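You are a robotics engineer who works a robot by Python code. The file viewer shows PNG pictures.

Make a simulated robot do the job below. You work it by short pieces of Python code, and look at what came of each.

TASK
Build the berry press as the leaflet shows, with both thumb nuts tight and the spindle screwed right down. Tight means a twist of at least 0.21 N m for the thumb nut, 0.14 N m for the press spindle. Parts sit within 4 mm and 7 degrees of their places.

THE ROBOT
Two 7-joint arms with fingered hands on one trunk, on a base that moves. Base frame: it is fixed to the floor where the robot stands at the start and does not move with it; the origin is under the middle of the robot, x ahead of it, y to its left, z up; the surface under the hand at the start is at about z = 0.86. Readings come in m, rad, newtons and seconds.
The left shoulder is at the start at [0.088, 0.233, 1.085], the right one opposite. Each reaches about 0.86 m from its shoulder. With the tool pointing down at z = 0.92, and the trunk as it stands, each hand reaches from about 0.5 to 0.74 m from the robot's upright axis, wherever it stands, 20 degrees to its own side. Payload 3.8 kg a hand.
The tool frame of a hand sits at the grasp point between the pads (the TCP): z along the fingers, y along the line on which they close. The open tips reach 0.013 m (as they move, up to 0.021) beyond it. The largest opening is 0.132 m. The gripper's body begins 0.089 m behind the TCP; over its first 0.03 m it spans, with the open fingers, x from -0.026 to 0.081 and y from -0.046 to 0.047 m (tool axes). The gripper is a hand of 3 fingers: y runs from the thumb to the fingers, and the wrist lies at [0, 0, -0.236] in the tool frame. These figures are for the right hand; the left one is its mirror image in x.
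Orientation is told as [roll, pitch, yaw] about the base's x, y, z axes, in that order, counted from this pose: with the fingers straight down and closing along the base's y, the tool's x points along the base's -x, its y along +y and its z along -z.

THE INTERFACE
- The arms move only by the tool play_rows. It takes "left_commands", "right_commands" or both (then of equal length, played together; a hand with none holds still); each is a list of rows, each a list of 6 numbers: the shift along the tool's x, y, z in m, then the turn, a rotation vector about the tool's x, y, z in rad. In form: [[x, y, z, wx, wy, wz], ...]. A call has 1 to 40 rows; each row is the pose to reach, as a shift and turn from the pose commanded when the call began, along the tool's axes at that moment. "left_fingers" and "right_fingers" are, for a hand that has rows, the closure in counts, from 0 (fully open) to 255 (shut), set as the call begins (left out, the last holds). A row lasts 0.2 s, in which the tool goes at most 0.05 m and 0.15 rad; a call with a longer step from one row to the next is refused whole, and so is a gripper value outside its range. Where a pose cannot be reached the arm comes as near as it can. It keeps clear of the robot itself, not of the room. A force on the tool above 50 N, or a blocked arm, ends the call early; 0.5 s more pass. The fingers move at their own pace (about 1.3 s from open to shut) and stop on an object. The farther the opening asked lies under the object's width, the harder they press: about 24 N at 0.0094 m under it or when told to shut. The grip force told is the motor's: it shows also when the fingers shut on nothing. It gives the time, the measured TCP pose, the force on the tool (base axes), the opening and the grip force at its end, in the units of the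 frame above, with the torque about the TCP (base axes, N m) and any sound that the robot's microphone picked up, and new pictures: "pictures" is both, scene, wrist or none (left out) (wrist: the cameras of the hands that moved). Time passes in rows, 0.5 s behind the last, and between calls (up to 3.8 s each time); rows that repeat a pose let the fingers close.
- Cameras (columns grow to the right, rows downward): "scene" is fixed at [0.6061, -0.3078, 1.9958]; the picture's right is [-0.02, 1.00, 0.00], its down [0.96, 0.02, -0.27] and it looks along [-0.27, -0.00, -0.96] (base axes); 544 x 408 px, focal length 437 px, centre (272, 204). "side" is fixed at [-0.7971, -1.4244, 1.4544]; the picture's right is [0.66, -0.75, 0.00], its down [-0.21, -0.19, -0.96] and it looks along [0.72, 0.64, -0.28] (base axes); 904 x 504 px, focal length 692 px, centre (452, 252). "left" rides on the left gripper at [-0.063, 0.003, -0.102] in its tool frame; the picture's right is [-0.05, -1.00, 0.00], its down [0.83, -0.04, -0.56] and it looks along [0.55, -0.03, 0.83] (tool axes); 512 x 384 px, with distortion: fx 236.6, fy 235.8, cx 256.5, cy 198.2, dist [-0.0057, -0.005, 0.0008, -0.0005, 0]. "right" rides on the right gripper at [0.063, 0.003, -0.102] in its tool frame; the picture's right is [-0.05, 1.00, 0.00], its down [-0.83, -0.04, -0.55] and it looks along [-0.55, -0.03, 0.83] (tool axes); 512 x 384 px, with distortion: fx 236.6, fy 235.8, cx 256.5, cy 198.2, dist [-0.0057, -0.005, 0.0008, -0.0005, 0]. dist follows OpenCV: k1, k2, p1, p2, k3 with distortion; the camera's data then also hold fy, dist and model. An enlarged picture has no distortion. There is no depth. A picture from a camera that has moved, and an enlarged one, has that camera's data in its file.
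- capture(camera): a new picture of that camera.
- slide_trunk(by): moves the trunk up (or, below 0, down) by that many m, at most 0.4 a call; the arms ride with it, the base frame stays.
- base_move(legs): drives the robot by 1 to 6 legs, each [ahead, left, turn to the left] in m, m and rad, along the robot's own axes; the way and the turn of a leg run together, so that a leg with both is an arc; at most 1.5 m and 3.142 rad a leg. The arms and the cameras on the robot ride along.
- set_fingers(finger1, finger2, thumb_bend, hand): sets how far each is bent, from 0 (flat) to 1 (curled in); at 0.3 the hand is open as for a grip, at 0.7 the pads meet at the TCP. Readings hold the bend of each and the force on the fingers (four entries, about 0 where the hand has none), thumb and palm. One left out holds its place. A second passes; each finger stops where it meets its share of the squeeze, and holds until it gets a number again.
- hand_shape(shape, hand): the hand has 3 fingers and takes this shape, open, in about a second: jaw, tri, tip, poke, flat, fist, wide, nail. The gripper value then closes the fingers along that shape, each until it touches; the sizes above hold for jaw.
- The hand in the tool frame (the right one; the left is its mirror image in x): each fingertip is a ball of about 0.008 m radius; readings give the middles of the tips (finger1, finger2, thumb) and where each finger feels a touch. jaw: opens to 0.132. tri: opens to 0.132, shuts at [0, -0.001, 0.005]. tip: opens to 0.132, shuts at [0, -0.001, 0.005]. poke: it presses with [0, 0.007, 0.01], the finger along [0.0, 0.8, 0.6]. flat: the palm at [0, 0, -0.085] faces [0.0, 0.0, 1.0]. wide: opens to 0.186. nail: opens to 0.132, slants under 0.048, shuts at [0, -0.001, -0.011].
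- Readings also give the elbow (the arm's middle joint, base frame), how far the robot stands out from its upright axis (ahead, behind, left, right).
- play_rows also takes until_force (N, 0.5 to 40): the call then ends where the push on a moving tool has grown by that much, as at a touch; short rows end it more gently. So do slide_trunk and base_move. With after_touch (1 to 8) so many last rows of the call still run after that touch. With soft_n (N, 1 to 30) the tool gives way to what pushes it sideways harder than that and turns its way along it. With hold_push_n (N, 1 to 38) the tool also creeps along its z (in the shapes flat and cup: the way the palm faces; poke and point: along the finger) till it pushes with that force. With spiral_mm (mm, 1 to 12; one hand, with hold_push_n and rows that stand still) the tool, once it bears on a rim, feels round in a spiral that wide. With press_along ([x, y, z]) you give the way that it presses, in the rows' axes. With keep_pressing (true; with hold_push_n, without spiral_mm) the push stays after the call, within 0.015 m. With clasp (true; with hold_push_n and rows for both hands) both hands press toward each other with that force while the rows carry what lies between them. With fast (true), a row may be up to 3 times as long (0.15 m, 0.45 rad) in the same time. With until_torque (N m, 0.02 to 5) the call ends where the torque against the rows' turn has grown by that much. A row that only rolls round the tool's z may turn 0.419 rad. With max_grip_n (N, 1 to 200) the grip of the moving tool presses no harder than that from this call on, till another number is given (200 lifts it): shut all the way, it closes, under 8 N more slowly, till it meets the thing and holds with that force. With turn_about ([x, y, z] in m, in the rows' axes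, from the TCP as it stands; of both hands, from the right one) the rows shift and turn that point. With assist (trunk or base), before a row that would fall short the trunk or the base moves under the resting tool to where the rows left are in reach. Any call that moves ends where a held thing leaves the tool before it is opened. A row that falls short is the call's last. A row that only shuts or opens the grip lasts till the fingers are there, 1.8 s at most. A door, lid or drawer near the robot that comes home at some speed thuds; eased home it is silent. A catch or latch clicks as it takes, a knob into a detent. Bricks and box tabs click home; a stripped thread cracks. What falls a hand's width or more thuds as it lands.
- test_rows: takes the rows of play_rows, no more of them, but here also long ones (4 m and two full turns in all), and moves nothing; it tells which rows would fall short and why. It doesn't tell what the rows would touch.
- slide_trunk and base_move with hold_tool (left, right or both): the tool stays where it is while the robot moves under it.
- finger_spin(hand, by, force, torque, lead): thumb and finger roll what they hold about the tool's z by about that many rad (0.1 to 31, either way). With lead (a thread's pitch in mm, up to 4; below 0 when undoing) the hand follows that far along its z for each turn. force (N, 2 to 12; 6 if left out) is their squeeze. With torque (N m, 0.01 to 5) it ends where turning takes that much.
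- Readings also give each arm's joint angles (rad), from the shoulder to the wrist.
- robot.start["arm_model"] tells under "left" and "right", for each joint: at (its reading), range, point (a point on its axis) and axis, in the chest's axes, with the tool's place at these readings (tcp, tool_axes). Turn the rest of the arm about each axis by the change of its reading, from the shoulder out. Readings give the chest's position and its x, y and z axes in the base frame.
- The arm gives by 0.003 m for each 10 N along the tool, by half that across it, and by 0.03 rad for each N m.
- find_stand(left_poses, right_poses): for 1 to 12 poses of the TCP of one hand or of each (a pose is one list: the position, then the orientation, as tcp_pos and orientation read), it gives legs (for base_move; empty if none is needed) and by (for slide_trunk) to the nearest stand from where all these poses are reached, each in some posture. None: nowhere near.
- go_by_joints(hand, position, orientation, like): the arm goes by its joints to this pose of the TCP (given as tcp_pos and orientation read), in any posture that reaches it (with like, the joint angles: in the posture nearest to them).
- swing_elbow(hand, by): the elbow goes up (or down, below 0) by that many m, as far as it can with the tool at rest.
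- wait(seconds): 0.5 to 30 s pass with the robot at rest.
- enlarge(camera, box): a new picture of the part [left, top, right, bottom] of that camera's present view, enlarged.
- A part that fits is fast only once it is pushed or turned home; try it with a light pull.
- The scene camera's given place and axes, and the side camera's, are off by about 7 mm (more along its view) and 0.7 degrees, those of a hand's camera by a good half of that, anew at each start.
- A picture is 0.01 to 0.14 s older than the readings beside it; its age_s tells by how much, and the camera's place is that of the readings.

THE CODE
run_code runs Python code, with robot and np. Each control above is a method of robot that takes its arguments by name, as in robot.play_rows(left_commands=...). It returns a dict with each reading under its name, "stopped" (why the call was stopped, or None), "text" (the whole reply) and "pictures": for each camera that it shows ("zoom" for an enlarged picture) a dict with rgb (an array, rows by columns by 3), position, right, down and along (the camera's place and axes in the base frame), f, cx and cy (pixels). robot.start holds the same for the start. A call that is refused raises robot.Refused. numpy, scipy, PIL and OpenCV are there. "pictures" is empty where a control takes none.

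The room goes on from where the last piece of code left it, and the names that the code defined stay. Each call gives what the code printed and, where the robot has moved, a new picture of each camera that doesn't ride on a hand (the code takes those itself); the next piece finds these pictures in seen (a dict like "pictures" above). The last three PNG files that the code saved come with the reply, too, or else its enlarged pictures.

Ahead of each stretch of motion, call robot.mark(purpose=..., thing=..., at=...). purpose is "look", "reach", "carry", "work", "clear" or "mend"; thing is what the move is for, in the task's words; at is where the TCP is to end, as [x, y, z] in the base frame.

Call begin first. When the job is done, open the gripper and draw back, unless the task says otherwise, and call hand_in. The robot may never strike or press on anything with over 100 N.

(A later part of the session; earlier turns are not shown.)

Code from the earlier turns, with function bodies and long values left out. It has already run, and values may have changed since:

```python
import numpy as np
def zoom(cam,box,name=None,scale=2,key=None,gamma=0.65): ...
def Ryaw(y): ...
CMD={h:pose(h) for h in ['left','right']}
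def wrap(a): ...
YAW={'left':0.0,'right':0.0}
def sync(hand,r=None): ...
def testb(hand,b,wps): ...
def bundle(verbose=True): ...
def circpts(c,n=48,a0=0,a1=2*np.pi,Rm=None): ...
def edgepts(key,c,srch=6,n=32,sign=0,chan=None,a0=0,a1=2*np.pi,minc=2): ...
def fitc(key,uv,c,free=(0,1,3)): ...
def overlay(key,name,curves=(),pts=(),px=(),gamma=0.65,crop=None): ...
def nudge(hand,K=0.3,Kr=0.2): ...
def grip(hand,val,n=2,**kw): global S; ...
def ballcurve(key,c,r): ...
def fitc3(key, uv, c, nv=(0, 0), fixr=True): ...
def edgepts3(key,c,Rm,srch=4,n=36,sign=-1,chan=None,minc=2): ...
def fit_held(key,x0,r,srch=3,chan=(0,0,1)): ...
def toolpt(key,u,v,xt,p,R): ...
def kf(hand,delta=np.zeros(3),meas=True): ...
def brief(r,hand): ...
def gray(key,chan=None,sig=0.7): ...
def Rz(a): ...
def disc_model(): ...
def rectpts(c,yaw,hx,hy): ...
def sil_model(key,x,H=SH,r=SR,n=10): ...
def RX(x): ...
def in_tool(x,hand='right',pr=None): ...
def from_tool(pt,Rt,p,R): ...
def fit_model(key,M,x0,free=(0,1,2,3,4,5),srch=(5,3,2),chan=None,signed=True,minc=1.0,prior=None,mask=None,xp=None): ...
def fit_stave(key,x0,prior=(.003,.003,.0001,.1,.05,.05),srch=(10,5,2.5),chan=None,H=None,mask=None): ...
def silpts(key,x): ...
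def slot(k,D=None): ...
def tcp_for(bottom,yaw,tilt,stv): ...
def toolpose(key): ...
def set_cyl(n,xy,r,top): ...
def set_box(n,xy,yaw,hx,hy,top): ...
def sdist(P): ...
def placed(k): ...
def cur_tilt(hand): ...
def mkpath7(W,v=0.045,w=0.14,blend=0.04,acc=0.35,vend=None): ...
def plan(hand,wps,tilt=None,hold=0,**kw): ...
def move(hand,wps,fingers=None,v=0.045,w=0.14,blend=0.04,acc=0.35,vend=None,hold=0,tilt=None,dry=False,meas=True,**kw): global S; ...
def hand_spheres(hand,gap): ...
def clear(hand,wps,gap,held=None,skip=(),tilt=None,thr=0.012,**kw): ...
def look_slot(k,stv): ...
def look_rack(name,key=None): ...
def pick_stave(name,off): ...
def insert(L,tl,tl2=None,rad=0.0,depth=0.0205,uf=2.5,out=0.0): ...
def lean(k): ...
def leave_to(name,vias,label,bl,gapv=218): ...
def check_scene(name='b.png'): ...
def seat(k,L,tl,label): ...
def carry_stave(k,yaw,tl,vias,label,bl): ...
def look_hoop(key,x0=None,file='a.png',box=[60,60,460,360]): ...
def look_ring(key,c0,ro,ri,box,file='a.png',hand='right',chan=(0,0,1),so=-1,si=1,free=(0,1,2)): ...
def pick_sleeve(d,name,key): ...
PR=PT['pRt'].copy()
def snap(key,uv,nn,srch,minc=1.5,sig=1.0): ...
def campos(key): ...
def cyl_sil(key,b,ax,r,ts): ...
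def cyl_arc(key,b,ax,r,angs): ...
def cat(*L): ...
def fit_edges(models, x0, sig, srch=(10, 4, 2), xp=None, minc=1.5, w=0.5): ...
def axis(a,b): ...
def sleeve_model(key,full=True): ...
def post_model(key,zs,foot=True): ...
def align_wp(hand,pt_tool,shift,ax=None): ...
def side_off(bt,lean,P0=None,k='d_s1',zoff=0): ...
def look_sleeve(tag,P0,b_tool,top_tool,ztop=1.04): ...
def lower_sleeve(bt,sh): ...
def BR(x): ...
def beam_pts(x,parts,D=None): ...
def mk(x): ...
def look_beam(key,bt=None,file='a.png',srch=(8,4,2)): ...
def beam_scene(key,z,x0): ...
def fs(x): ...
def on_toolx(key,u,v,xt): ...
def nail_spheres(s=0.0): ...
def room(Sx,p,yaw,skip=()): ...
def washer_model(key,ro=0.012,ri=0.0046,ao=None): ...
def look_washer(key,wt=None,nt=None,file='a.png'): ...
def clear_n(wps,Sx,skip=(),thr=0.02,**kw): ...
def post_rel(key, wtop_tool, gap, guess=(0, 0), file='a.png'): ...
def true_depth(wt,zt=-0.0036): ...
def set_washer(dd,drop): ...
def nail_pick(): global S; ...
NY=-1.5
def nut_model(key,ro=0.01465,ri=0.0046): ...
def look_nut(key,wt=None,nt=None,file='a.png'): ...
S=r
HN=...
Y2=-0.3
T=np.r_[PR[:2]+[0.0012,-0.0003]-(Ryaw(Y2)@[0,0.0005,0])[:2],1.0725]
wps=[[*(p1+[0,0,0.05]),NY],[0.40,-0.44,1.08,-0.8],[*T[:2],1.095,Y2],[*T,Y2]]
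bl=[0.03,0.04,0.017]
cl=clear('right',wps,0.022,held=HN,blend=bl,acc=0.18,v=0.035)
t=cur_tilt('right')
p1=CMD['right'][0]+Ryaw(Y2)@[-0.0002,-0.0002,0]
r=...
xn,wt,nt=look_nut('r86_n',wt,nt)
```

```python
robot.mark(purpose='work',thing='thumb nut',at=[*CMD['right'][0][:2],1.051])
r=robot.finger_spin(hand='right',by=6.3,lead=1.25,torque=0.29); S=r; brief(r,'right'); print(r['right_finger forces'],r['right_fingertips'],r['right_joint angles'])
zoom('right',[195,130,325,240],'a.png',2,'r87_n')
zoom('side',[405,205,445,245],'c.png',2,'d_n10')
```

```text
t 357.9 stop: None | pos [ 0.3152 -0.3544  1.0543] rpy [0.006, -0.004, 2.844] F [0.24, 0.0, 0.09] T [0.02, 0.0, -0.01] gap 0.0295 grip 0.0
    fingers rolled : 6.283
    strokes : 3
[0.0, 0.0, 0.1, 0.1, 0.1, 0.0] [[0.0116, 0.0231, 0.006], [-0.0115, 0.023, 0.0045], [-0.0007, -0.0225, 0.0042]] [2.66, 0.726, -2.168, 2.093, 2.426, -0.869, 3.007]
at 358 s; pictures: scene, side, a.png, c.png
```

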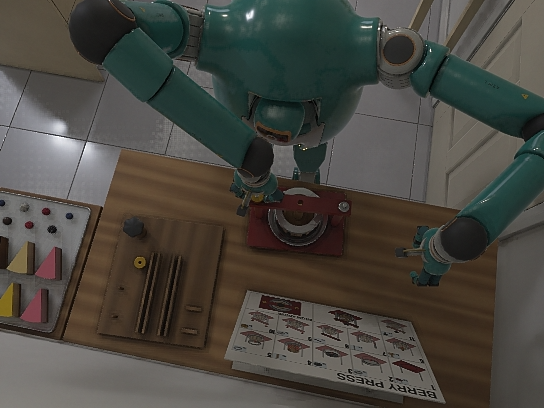

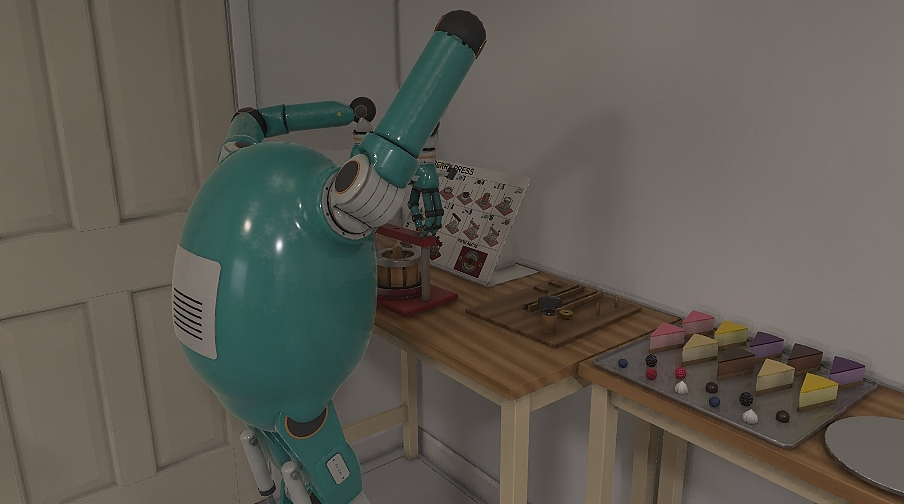

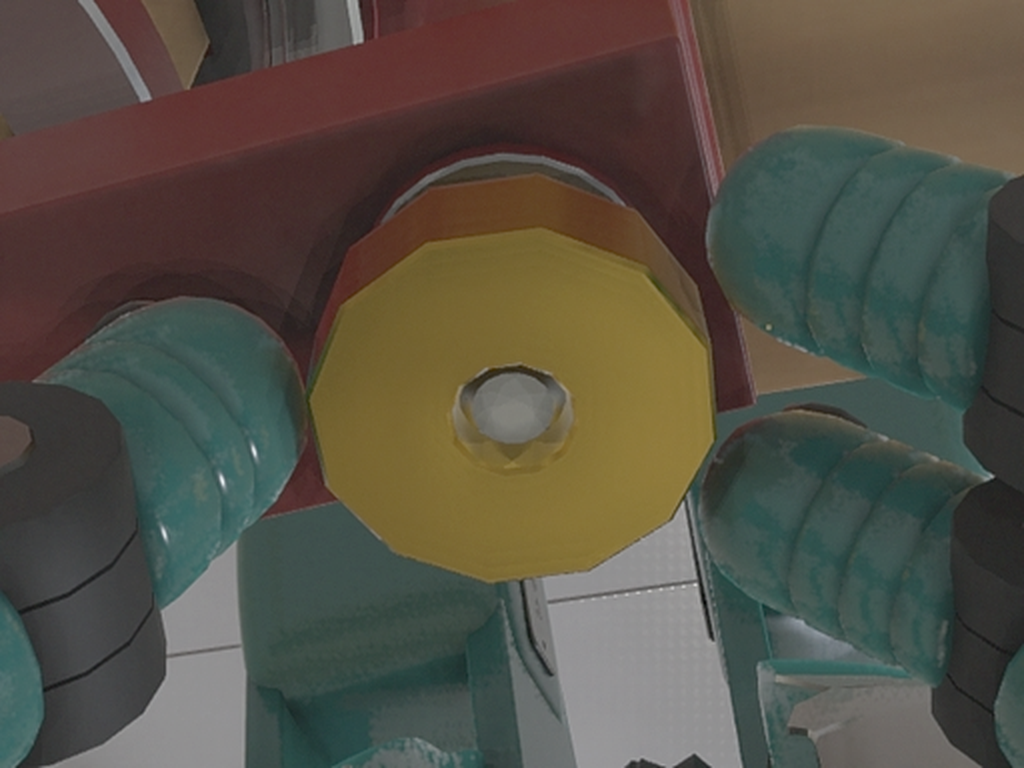

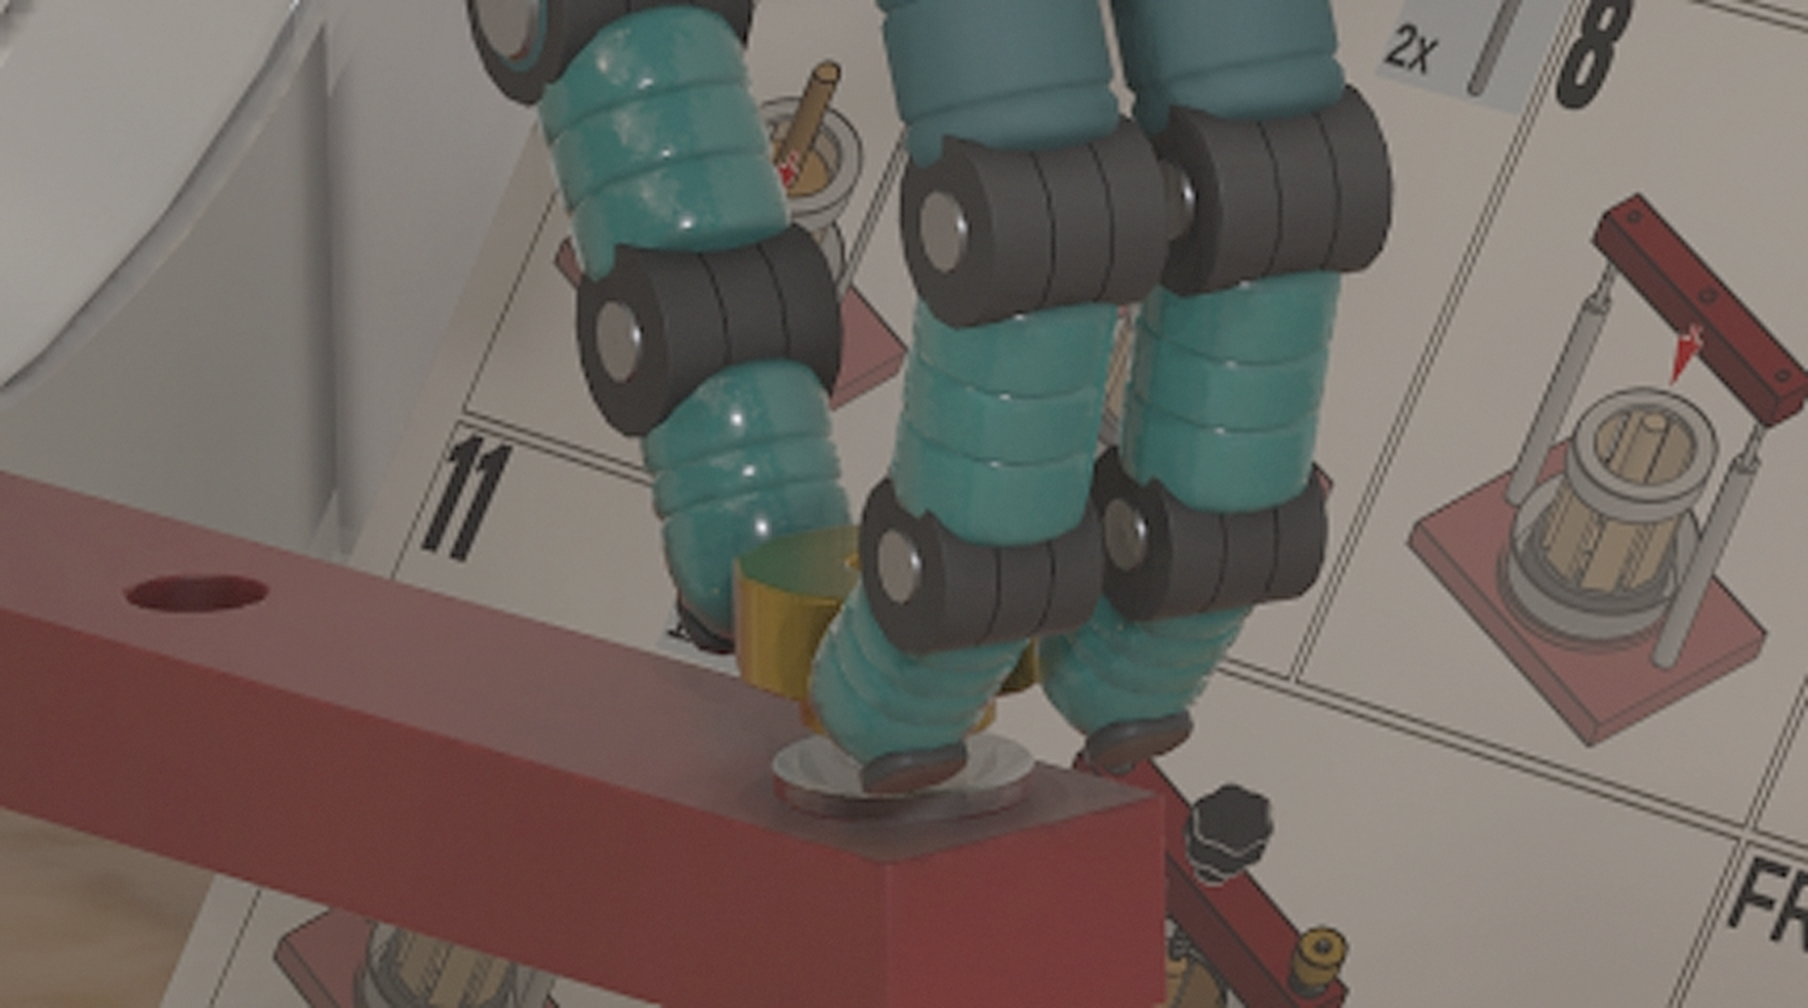

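```python
sync('right'); YAW['right']=-0.3-np.pi; sync('right'); print(YAW['right'],S['right joints allow a turn about the tool\'s z of'])
def prof(angle,step=0.41,ramp=(0.15,0.3)):
    a=abs(angle); up=list(ramp); mid=a-2*sum(up)
    if mid<=0: n=max(int(np.ceil(a/0.15)),1); st=[a/n]*n
    else: n=int(np.ceil(mid/step)); st=up+[mid/n]*n+up[::-1]
    return np.cumsum(st)*np.sign(angle)
def roll(angle,dz=0.0,fingers=None,A=None,pre=0,**kw):
    global S
    A=prof(angle) if A is None else A
    rows=[[0]*6]*pre+[[0,0,float(dz*a/A[-1]),0,0,float(a)] for a in A]
    a={'right_commands':rows}
    if fingers is not None: a['right_fingers']=fingers
    y0=YAW['right']; r=robot.play_rows(**a,**kw); S=r; brief(r,'right')
    dy=-wrap(r['right_orientation'][2]-y0); 
    if not r['stopped']: dy=A[-1]+wrap(dy-A[-1])
    else:
        import re; m=re.search(r'row (\d+)',r['stopped']); g=A[min(max(int(m.group(1))-1-pre,0),len(A)-1)] if m else A[-1]/2; dy=g+wrap(dy-g)
    YAW['right']=y0-dy; sync('right')
    print('   turned',round(dy,3),'yaw',round(YAW['right'],3),'q',r['right_joint angles'],'ff',r['right_finger forces'],'elbow',r['right_elbow']); return dy
try:
    roll(-5.4,0.0,fingers=178,pre=1)
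except robot.Refused as e: print('refused',e)
xn,wt,nt=look_nut('r88_n'); print(true_depth(wt,0)*1000,S['right joints allow a turn about the tool\'s z of'])
zoom('side',[405,205,445,245],'c.png',2,'d_n11')
```

```text
Traceback (most recent call last):
  File "code151", line 1, in <module>
    sync('right'); YAW['right']=-0.3-np.pi; sync('right'); print(YAW['right'],S['right joints allow a turn about the tool\'s z of'])
                                                                              ~^^^^^^^^^^^^^^^^^^^^^^^^^^^^^^^^^^^^^^^^^^^^^^^^^^^^
KeyError: "right joints allow a turn about the tool's z of"
at 358 s; pictures: none, as the robot has not moved
```

```python
def prof(angle,step=0.41,ramp=(0.15,0.3)):
    a=abs(angle); up=list(ramp); mid=a-2*sum(up)
    if mid<=0: n=max(int(np.ceil(a/0.15)),1); st=[a/n]*n
    else: n=int(np.ceil(mid/step)); st=up+[mid/n]*n+up[::-1]
    return np.cumsum(st)*np.sign(angle)
import re
def roll(angle,dz=0.0,fingers=None,A=None,pre=0,**kw):
    global S
    A=prof(angle) if A is None else A
    rows=[[0]*6]*pre+[[0,0,float(dz*a/A[-1]),0,0,float(a)] for a in A]
    a={'right_commands':rows}
    if fingers is not None: a['right_fingers']=fingers
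    y0=YAW['right']; r=robot.play_rows(**a,**kw); S=r; brief(r,'right')
    dy=-wrap(r['right_orientation'][2]-y0); 
    if not r['stopped']: dy=A[-1]+wrap(dy-A[-1])
    else:
        m=re.search(r'row (\d+)',r['stopped']); g=A[min(max(int(m.group(1))-1-pre,0),len(A)-1)] if m else A[-1]/2; dy=g+wrap(dy-g)
    YAW['right']=y0-dy; sync('right')
    print('   turned',round(dy,3),'yaw',round(YAW['right'],3),'q',r['right_joint angles'],'ff',r['right_finger forces'],'elbow',r['right_elbow']); return dy
print(YAW['right'])
try:
    roll(-5.4,0.0,fingers=178,pre=1)
except robot.Refused as e: print('refused',e)
xn,wt,nt=look_nut('r88_n'); print(true_depth(wt,0)*1000)
zoom('side',[405,205,445,245],'c.png',2,'d_n11')
```

```text
-3.439185307179586
 t 361.8 stop: None | pos [ 0.3151 -0.3547  1.056 ] rpy [0.007, 0.002, 1.963] F [-0.3, 0.3, -0.3] T [-0.03, -0.03, 0.01] gap 0.0407 grip 0.0
   turned -5.402 yaw 1.963 q [1.934, 0.85, -1.311, 2.1, 1.908, -1.501, -1.953] ff [0.0, 0.0, 0.0, 0.1, 0.1, 0.1] elbow [0.2918, -0.6531, 1.3028]
nut top in tool [0.62 0.81 1.23] lean [-0.01   0.016] 31 0.71
[ 1.359   0.8371 -0.    ]
at 362 s; pictures: scene, side, a.png, c.png
```

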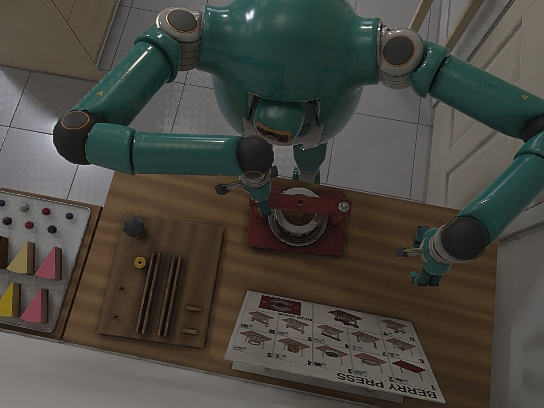

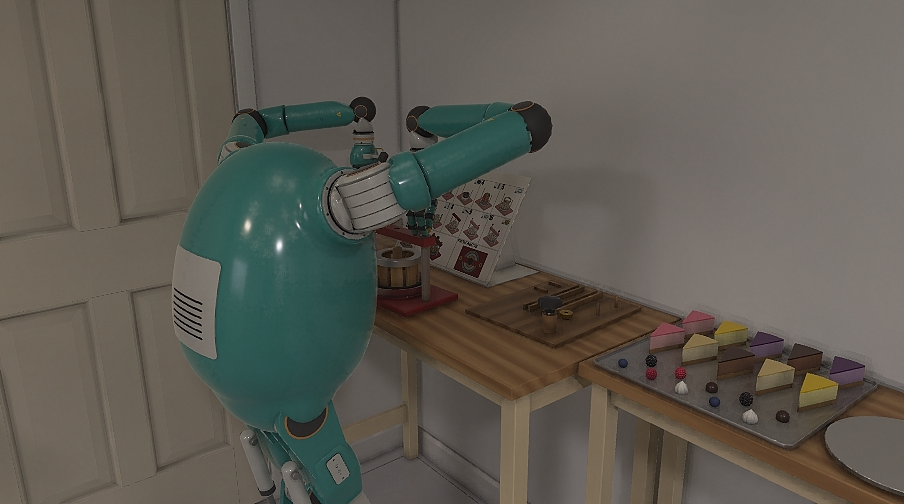

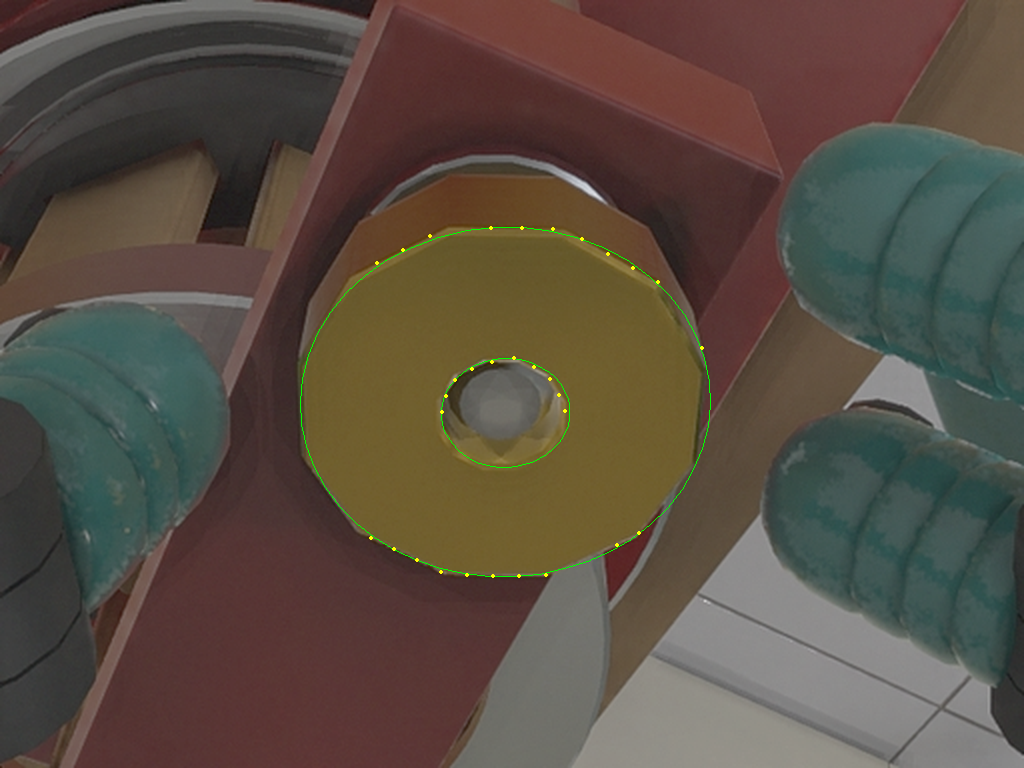

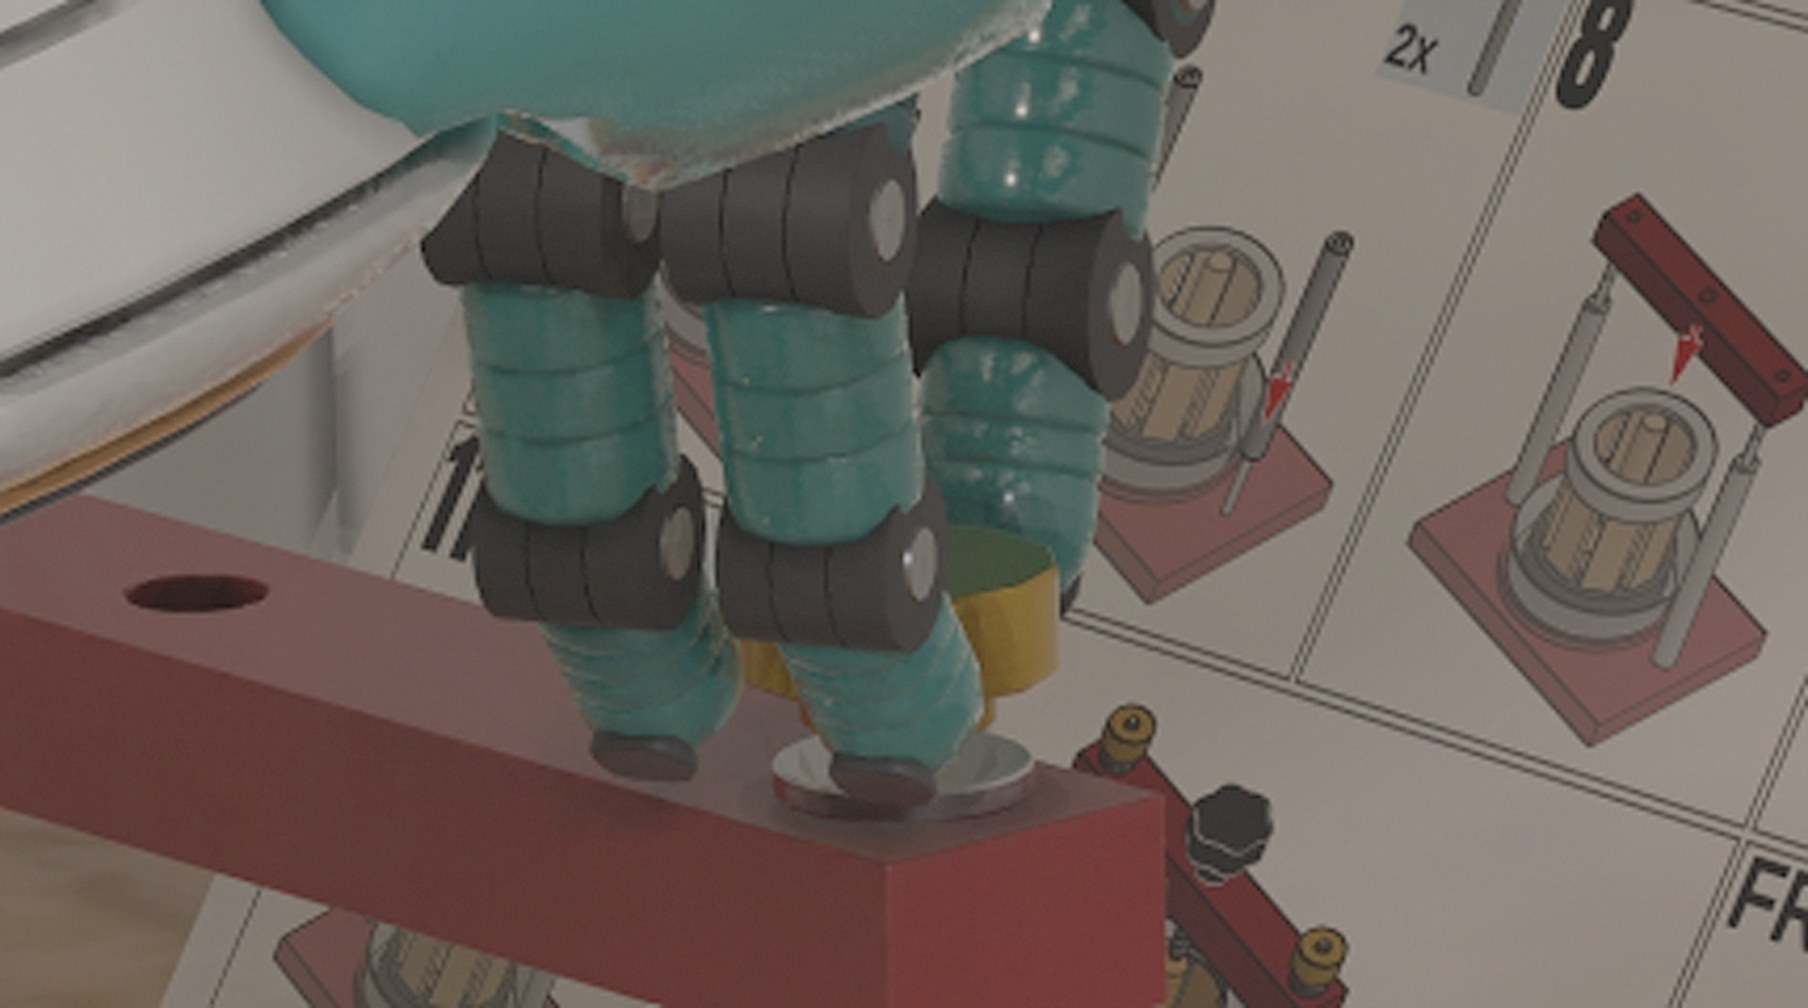

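```python
LEAD=0.00125/(2*np.pi)
def stroke(angle,sh=(0,0,0),g=8,ut=0.15,A=None,pre=5,lead=None):
    global S
    lead=LEAD if lead is None else lead
    A=prof(angle) if A is None else A; sh=[float(v) for v in sh]
    rows=[[*sh,0,0,0]]*pre+[[sh[0],sh[1],sh[2]+float(lead*a),0,0,float(a)] for a in A]
    y0=YAW['right']; r=robot.play_rows(right_commands=rows,right_fingers=255,max_grip_n=g,until_torque=ut); S=r; brief(r,'right')
    dy=-wrap(r['right_orientation'][2]-y0); gs=A[-1]
    if r['stopped']:
        m=re.search(r'row (\d+)',r['stopped']); i=int(m.group(1))-1-pre if m else len(A)//2; gs=0 if i<0 else A[min(i,len(A)-1)]
    dy=gs+wrap(dy-gs); YAW['right']=y0-dy; sync('right')
    print('   turned',round(dy,3),'yaw',round(YAW['right'],3),'q',r['right_joint angles'],'ff',r['right_finger forces']); return dy
try:
    tot=stroke(4.6,(0.0006,0.0004,0.0))
except robot.Refused as e: print('refused',e)
zoom('right',[195,130,325,240],'a.png',2,'r89_n')
zoom('side',[405,205,445,245],'c.png',2,'d_n12')
```

```text
t 366.6 stop: None | pos [ 0.3144 -0.3552  1.0546] rpy [-0.001, -0.006, -2.647] F [-0.3, -3.2, 0.9] T [0.03, 0.0, 0.02] gap 0.0228 grip 8.3
    right_touch : [[0.0101, 0.012, 0.0054], [-0.0094, 0.0115, 0.0048], [0.0027, -0.014, 0.0038]]
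   turned 4.61 yaw -2.647 q [2.519, 0.812, -1.984, 2.105, 2.255, -0.997, 2.374] ff [5.1, 4.1, 0.0, 0.0, 6.7, 0.1]
at 367 s; pictures: scene, side, a.png, c.png
```

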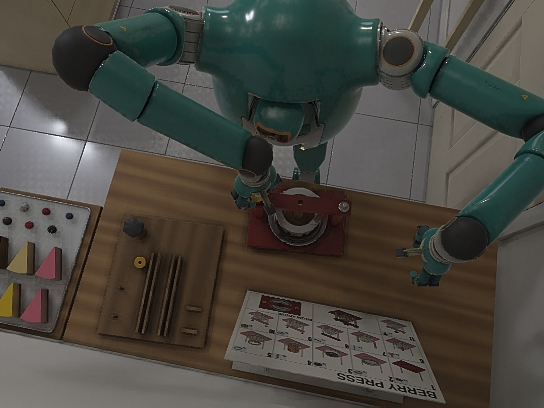

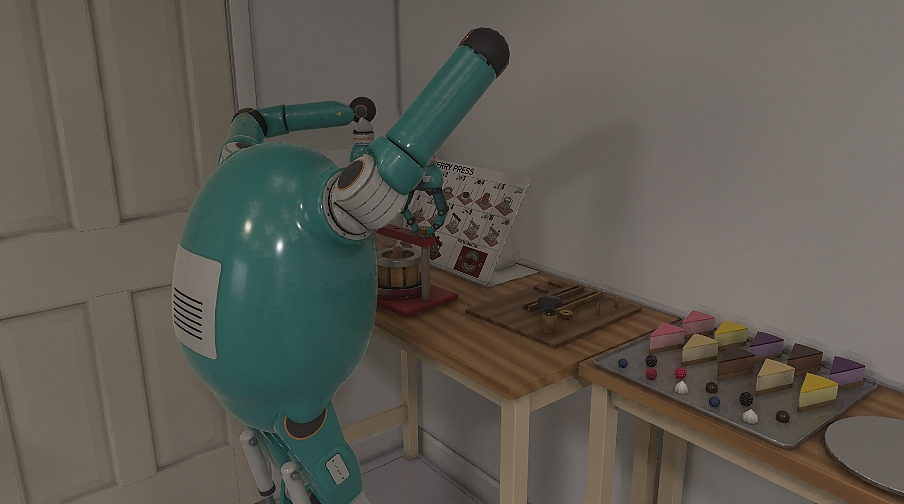

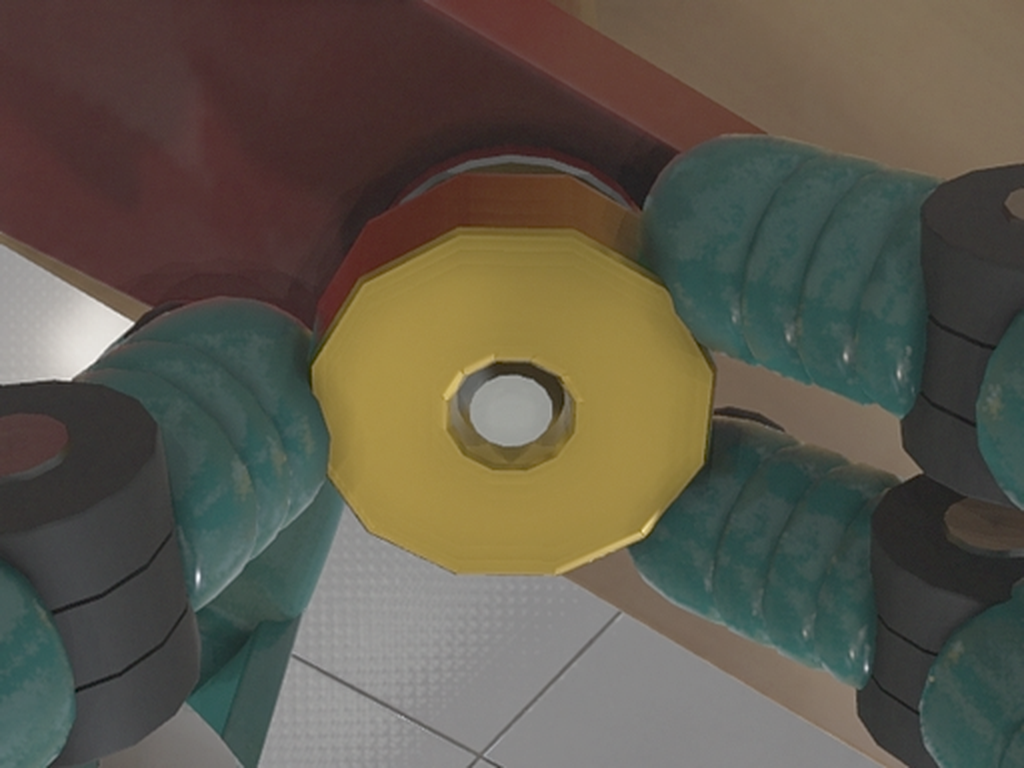

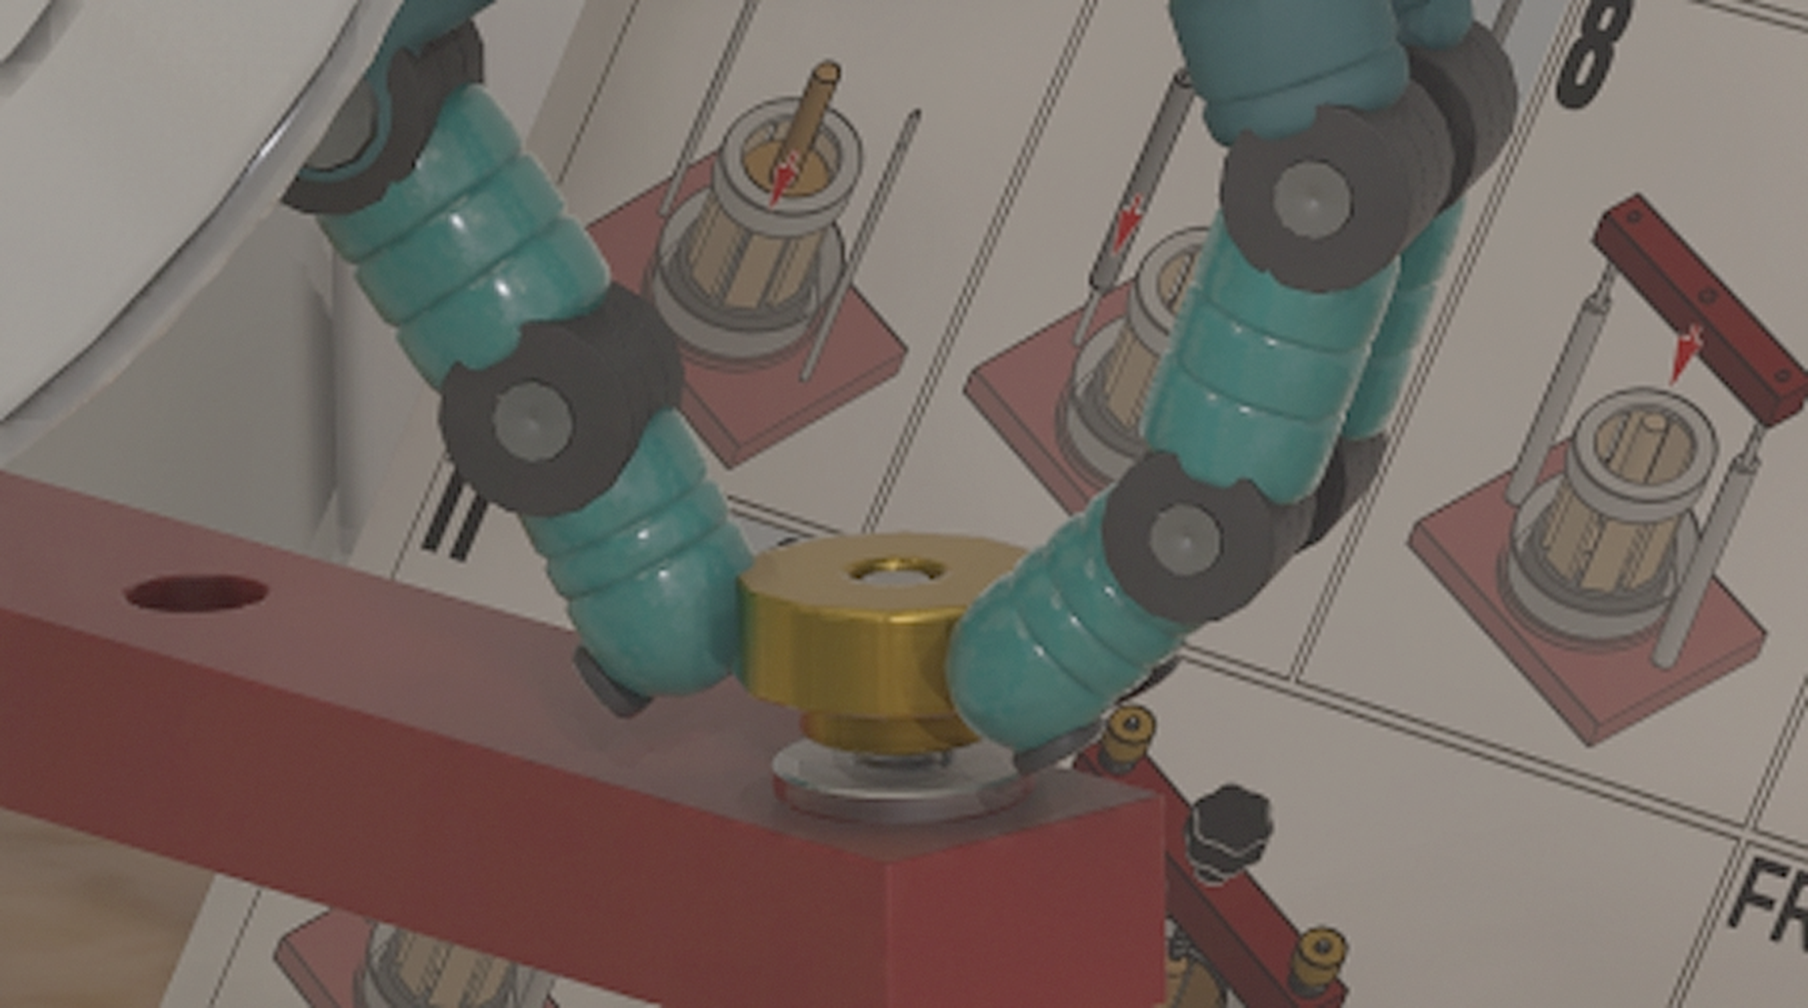

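```python
import inspect
robot.mark(purpose='work',thing='thumb nut',at=[0.3155,-0.3556,1.0535])
d=roll(-4.9,0.0,fingers=178,pre=2)
print(CMD['right'][0], S["right joints allow a turn about the tool's z of"])
```

```text
t 371.0 stop: None | pos [ 0.3157 -0.3544  1.0541] rpy [0.003, 0.002, 2.26] F [-0.4, -0.6, -0.8] T [-0.04, -0.01, 0.0] gap 0.0394 grip 0.0
   turned -4.907 yaw 2.26 q [1.906, 0.845, -1.281, 2.105, 1.887, -1.524, -2.238] ff [0.0, 0.0, 0.0, 0.0, 0.0, 0.0] elbow [0.2894, -0.6517, 1.3014]
[ 0.3157 -0.3544  1.0541] [5.934, -0.873]
at 371 s; pictures: scene, side
```

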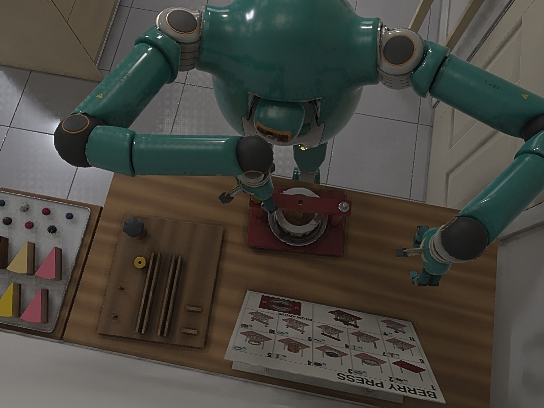

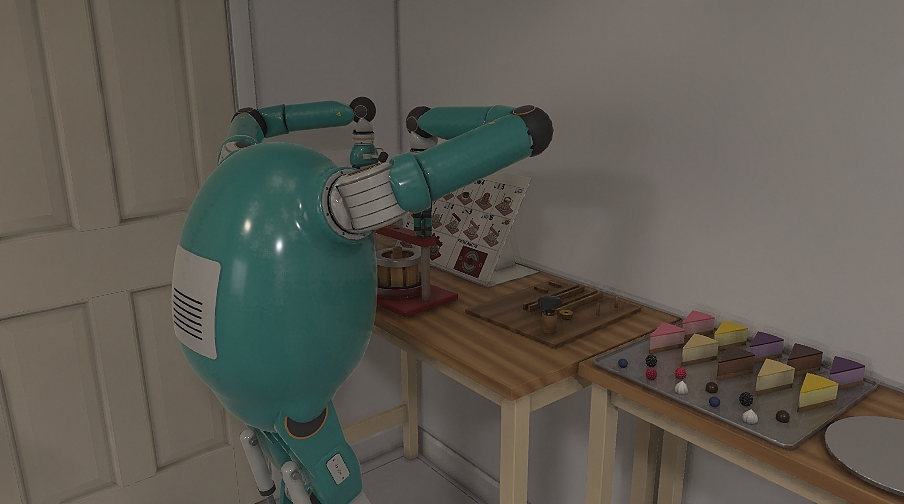

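```python
def tsh(target):
    p,R=CMD['right']; return R.T@(np.array(target)-p)
tot1=10.9
d=stroke(4.9,tsh([0.3156,-0.3553,1.0537]),g=8,ut=0.15); tot1+=d; print(tot1)
zoom('side',[405,205,445,245],'a.png',1,'s_n1a')
```

```text
t 376.3 stop: None | pos [ 0.3151 -0.3556  1.0521] rpy [-0.002, -0.002, -2.644] F [2.5, 0.2, -0.5] T [0.04, 0.0, 0.01] gap 0.0219 grip 8.3
    right_touch : [[0.0086, 0.0134, 0.0048], [-0.0078, 0.011, 0.0055], [0.0008, -0.0142, 0.0038]]
   turned 4.904 yaw -2.644 q [2.489, 0.819, -1.967, 2.107, 2.229, -1.002, 2.384] ff [5.7, 4.0, 0.0, 0.0, 6.0, 0.0]
15.804
at 376 s; pictures: scene, side, a.png
```

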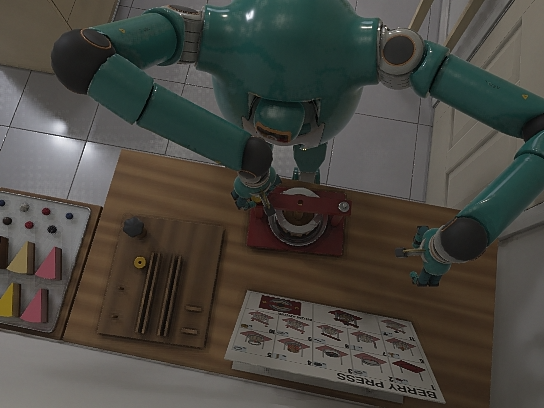

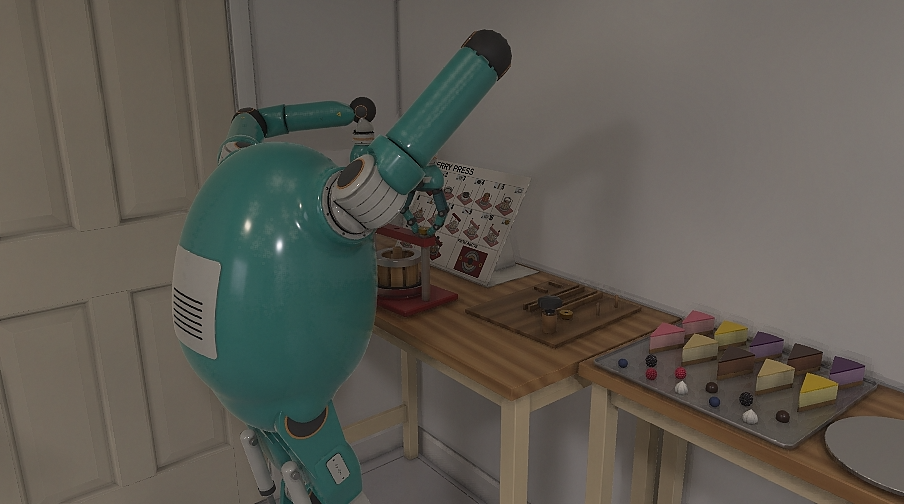

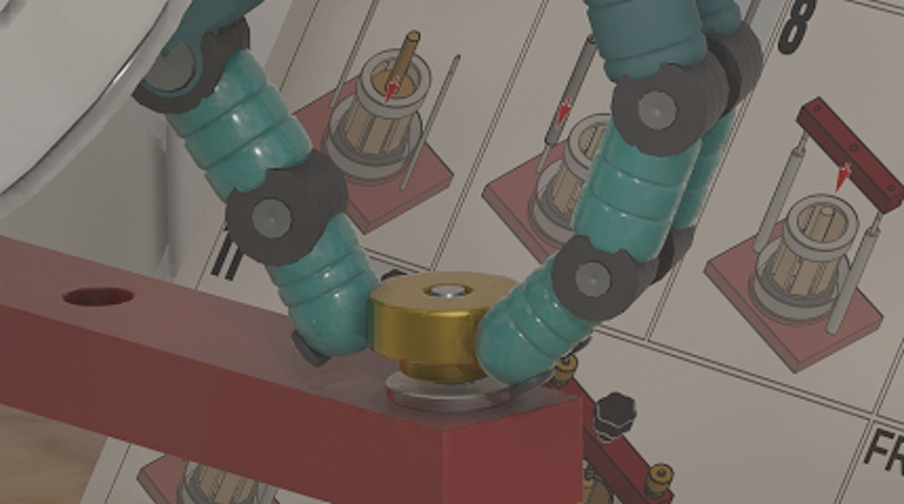

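```python
d=roll(-5.2,0.0,fingers=178,pre=2)
d=stroke(5.2,tsh([0.3154,-0.3553,1.0528]),g=8,ut=0.15); tot1+=d; print(tot1)
_=zoom('side',[405,205,445,245],'a.png',2,'s_n1b')
```

```text
t 381.4 stop: None | pos [ 0.3137 -0.3561  1.0525] rpy [0.01, -0.004, 2.56] F [0.9, -0.8, -0.3] T [0.02, 0.02, 0.04] gap 0.0389 grip 0.1
   turned -5.204 yaw 2.56 q [1.868, 0.834, -1.244, 2.101, 1.876, -1.555, -2.529] ff [0.1, 0.1, 0.0, 0.1, 0.0, 0.1] elbow [0.2974, -0.6552, 1.2892]
 t 385.8 stop: None | pos [ 0.3169 -0.3545  1.0514] rpy [0.0, -0.005, -2.648] F [-0.2, 0.7, -0.8] T [0.01, 0.01, 0.07] gap 0.021 grip 6.1
    right_touch : [[0.0084, 0.0094, 0.0049], [-0.0106, 0.0121, 0.0054], [-0.0022, -0.0143, 0.0038]]
   turned 5.208 yaw -2.648 q [2.468, 0.815, -1.957, 2.094, 2.224, -1.012, 2.386] ff [2.2, 3.4, 0.0, 0.1, 5.2, 0.0]
21.012
at 386 s; pictures: scene, side, a.png
```

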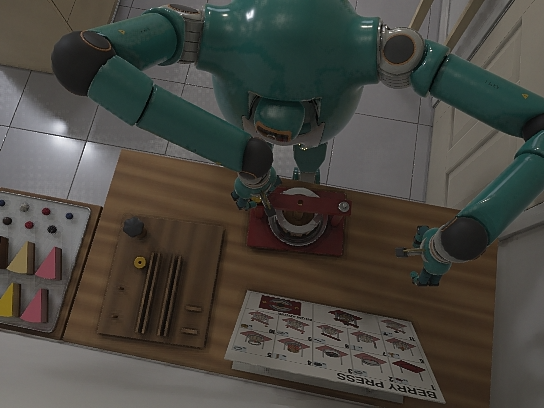

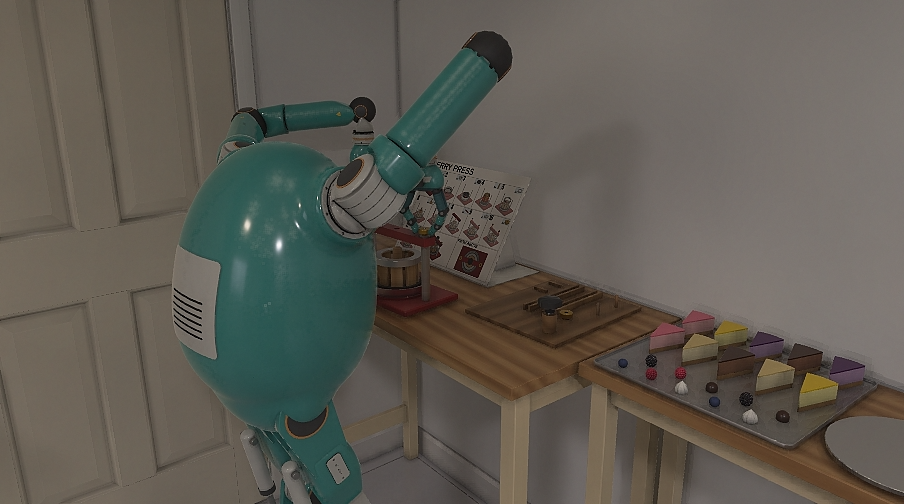

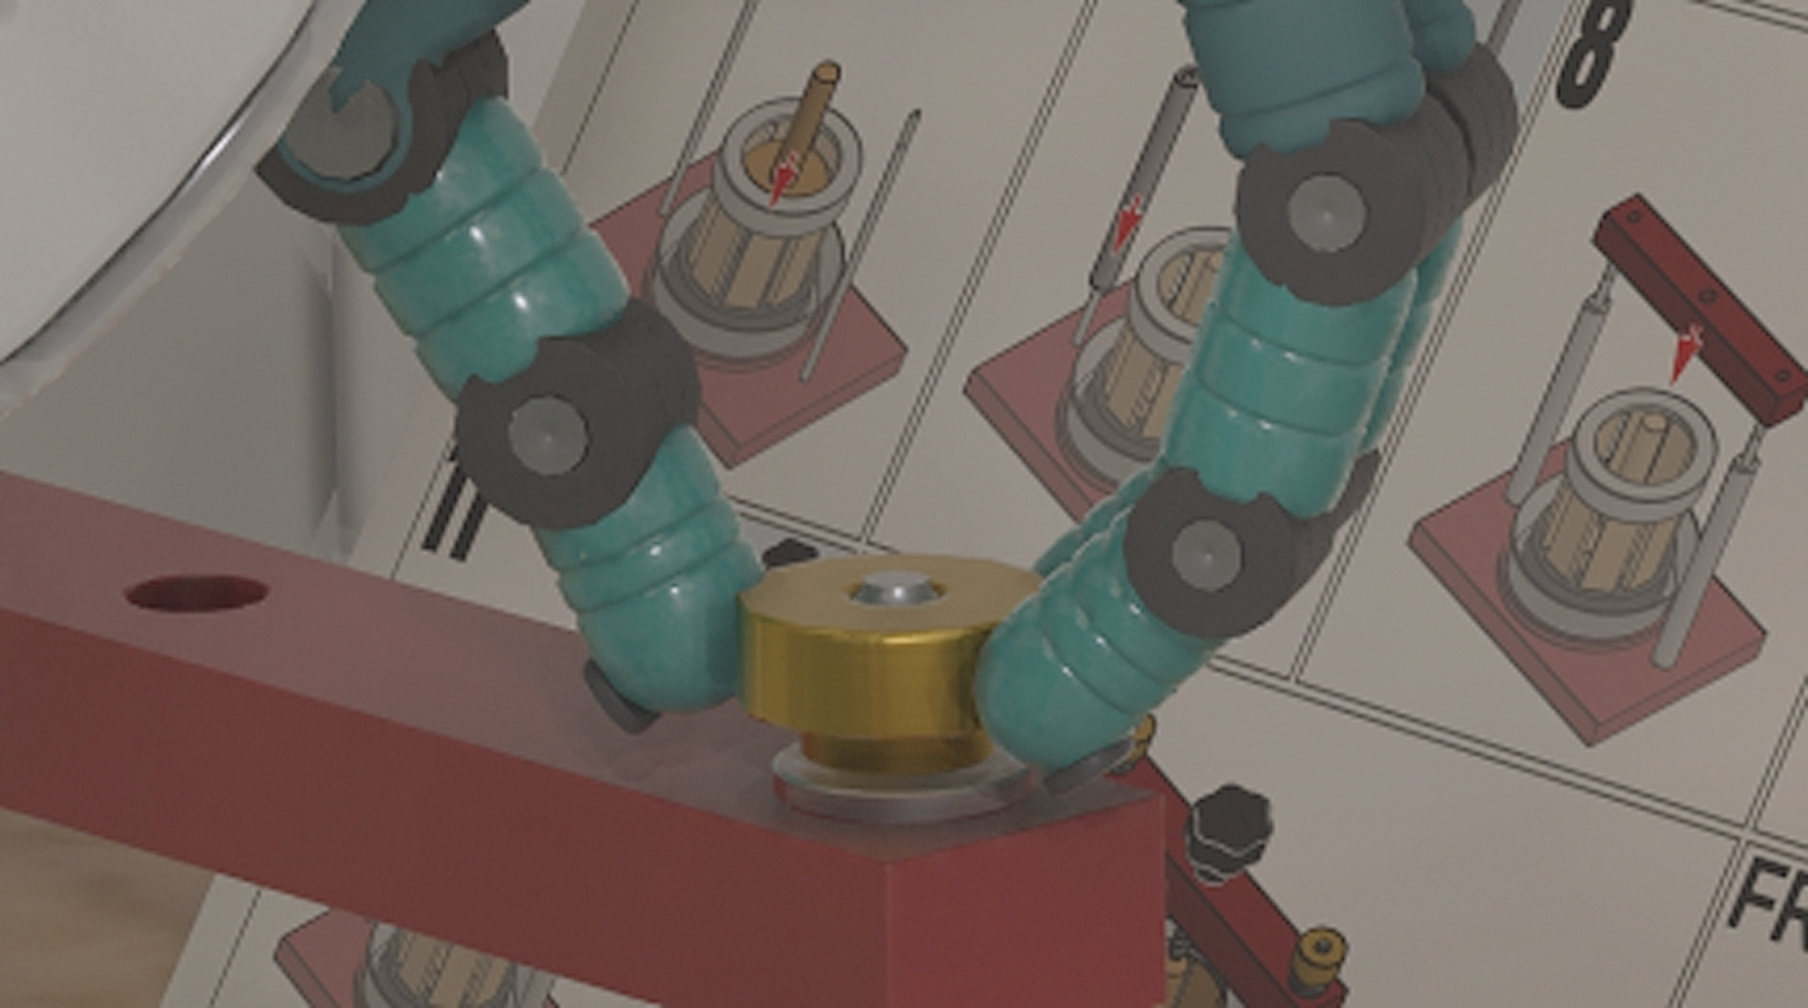

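```python
d=roll(-5.2,0.0,fingers=178,pre=2)
A=np.cumsum([0.15,0.3]+[0.4]*5+[0.3,0.25]+[0.2]*11)
print(A[-1],len(A))
d=stroke(0,tsh([0.3156,-0.3553,1.0518]),g=10,ut=0.12,A=A); tot1+=d; print(tot1)
_=zoom('side',[405,205,445,245],'a.png',2,'s_n1c')
```

```text
t 390.5 stop: None | pos [ 0.3166 -0.3543  1.0512] rpy [0.006, -0.003, 2.561] F [-0.1, 0.5, -0.5] T [-0.01, -0.01, 0.02] gap 0.0386 grip 0.0
   turned -5.209 yaw 2.561 q [1.866, 0.831, -1.244, 2.096, 1.871, -1.553, -2.534] ff [0.0, 0.0, 0.1, 0.0, 0.1, 0.0] elbow [0.2987, -0.6525, 1.2872]
5.200000000000001 20
 t 396.3 stop: stopped in row 25 (right hand): the torque grew by the amount asked; the commanded pose is now the measured one | pos [ 0.3153 -0.3556  1.0516] rpy [-0.002, -0.002, -2.641] F [-0.8, 1.8, 0.6] T [0.05, 0.0, 0.14] gap 0.0188 grip 10.0
    right_touch : [[0.0067, 0.0143, 0.005], [-0.0079, 0.012, 0.0051], [0.0019, -0.0137, 0.005]]
   turned 5.202 yaw -2.641 q [2.48, 0.826, -1.95, 2.108, 2.217, -1.014, 2.393] ff [6.9, 4.4, 0.0, 0.0, 10.9, 0.0]
26.214
at 396 s; pictures: scene, side, a.png
```

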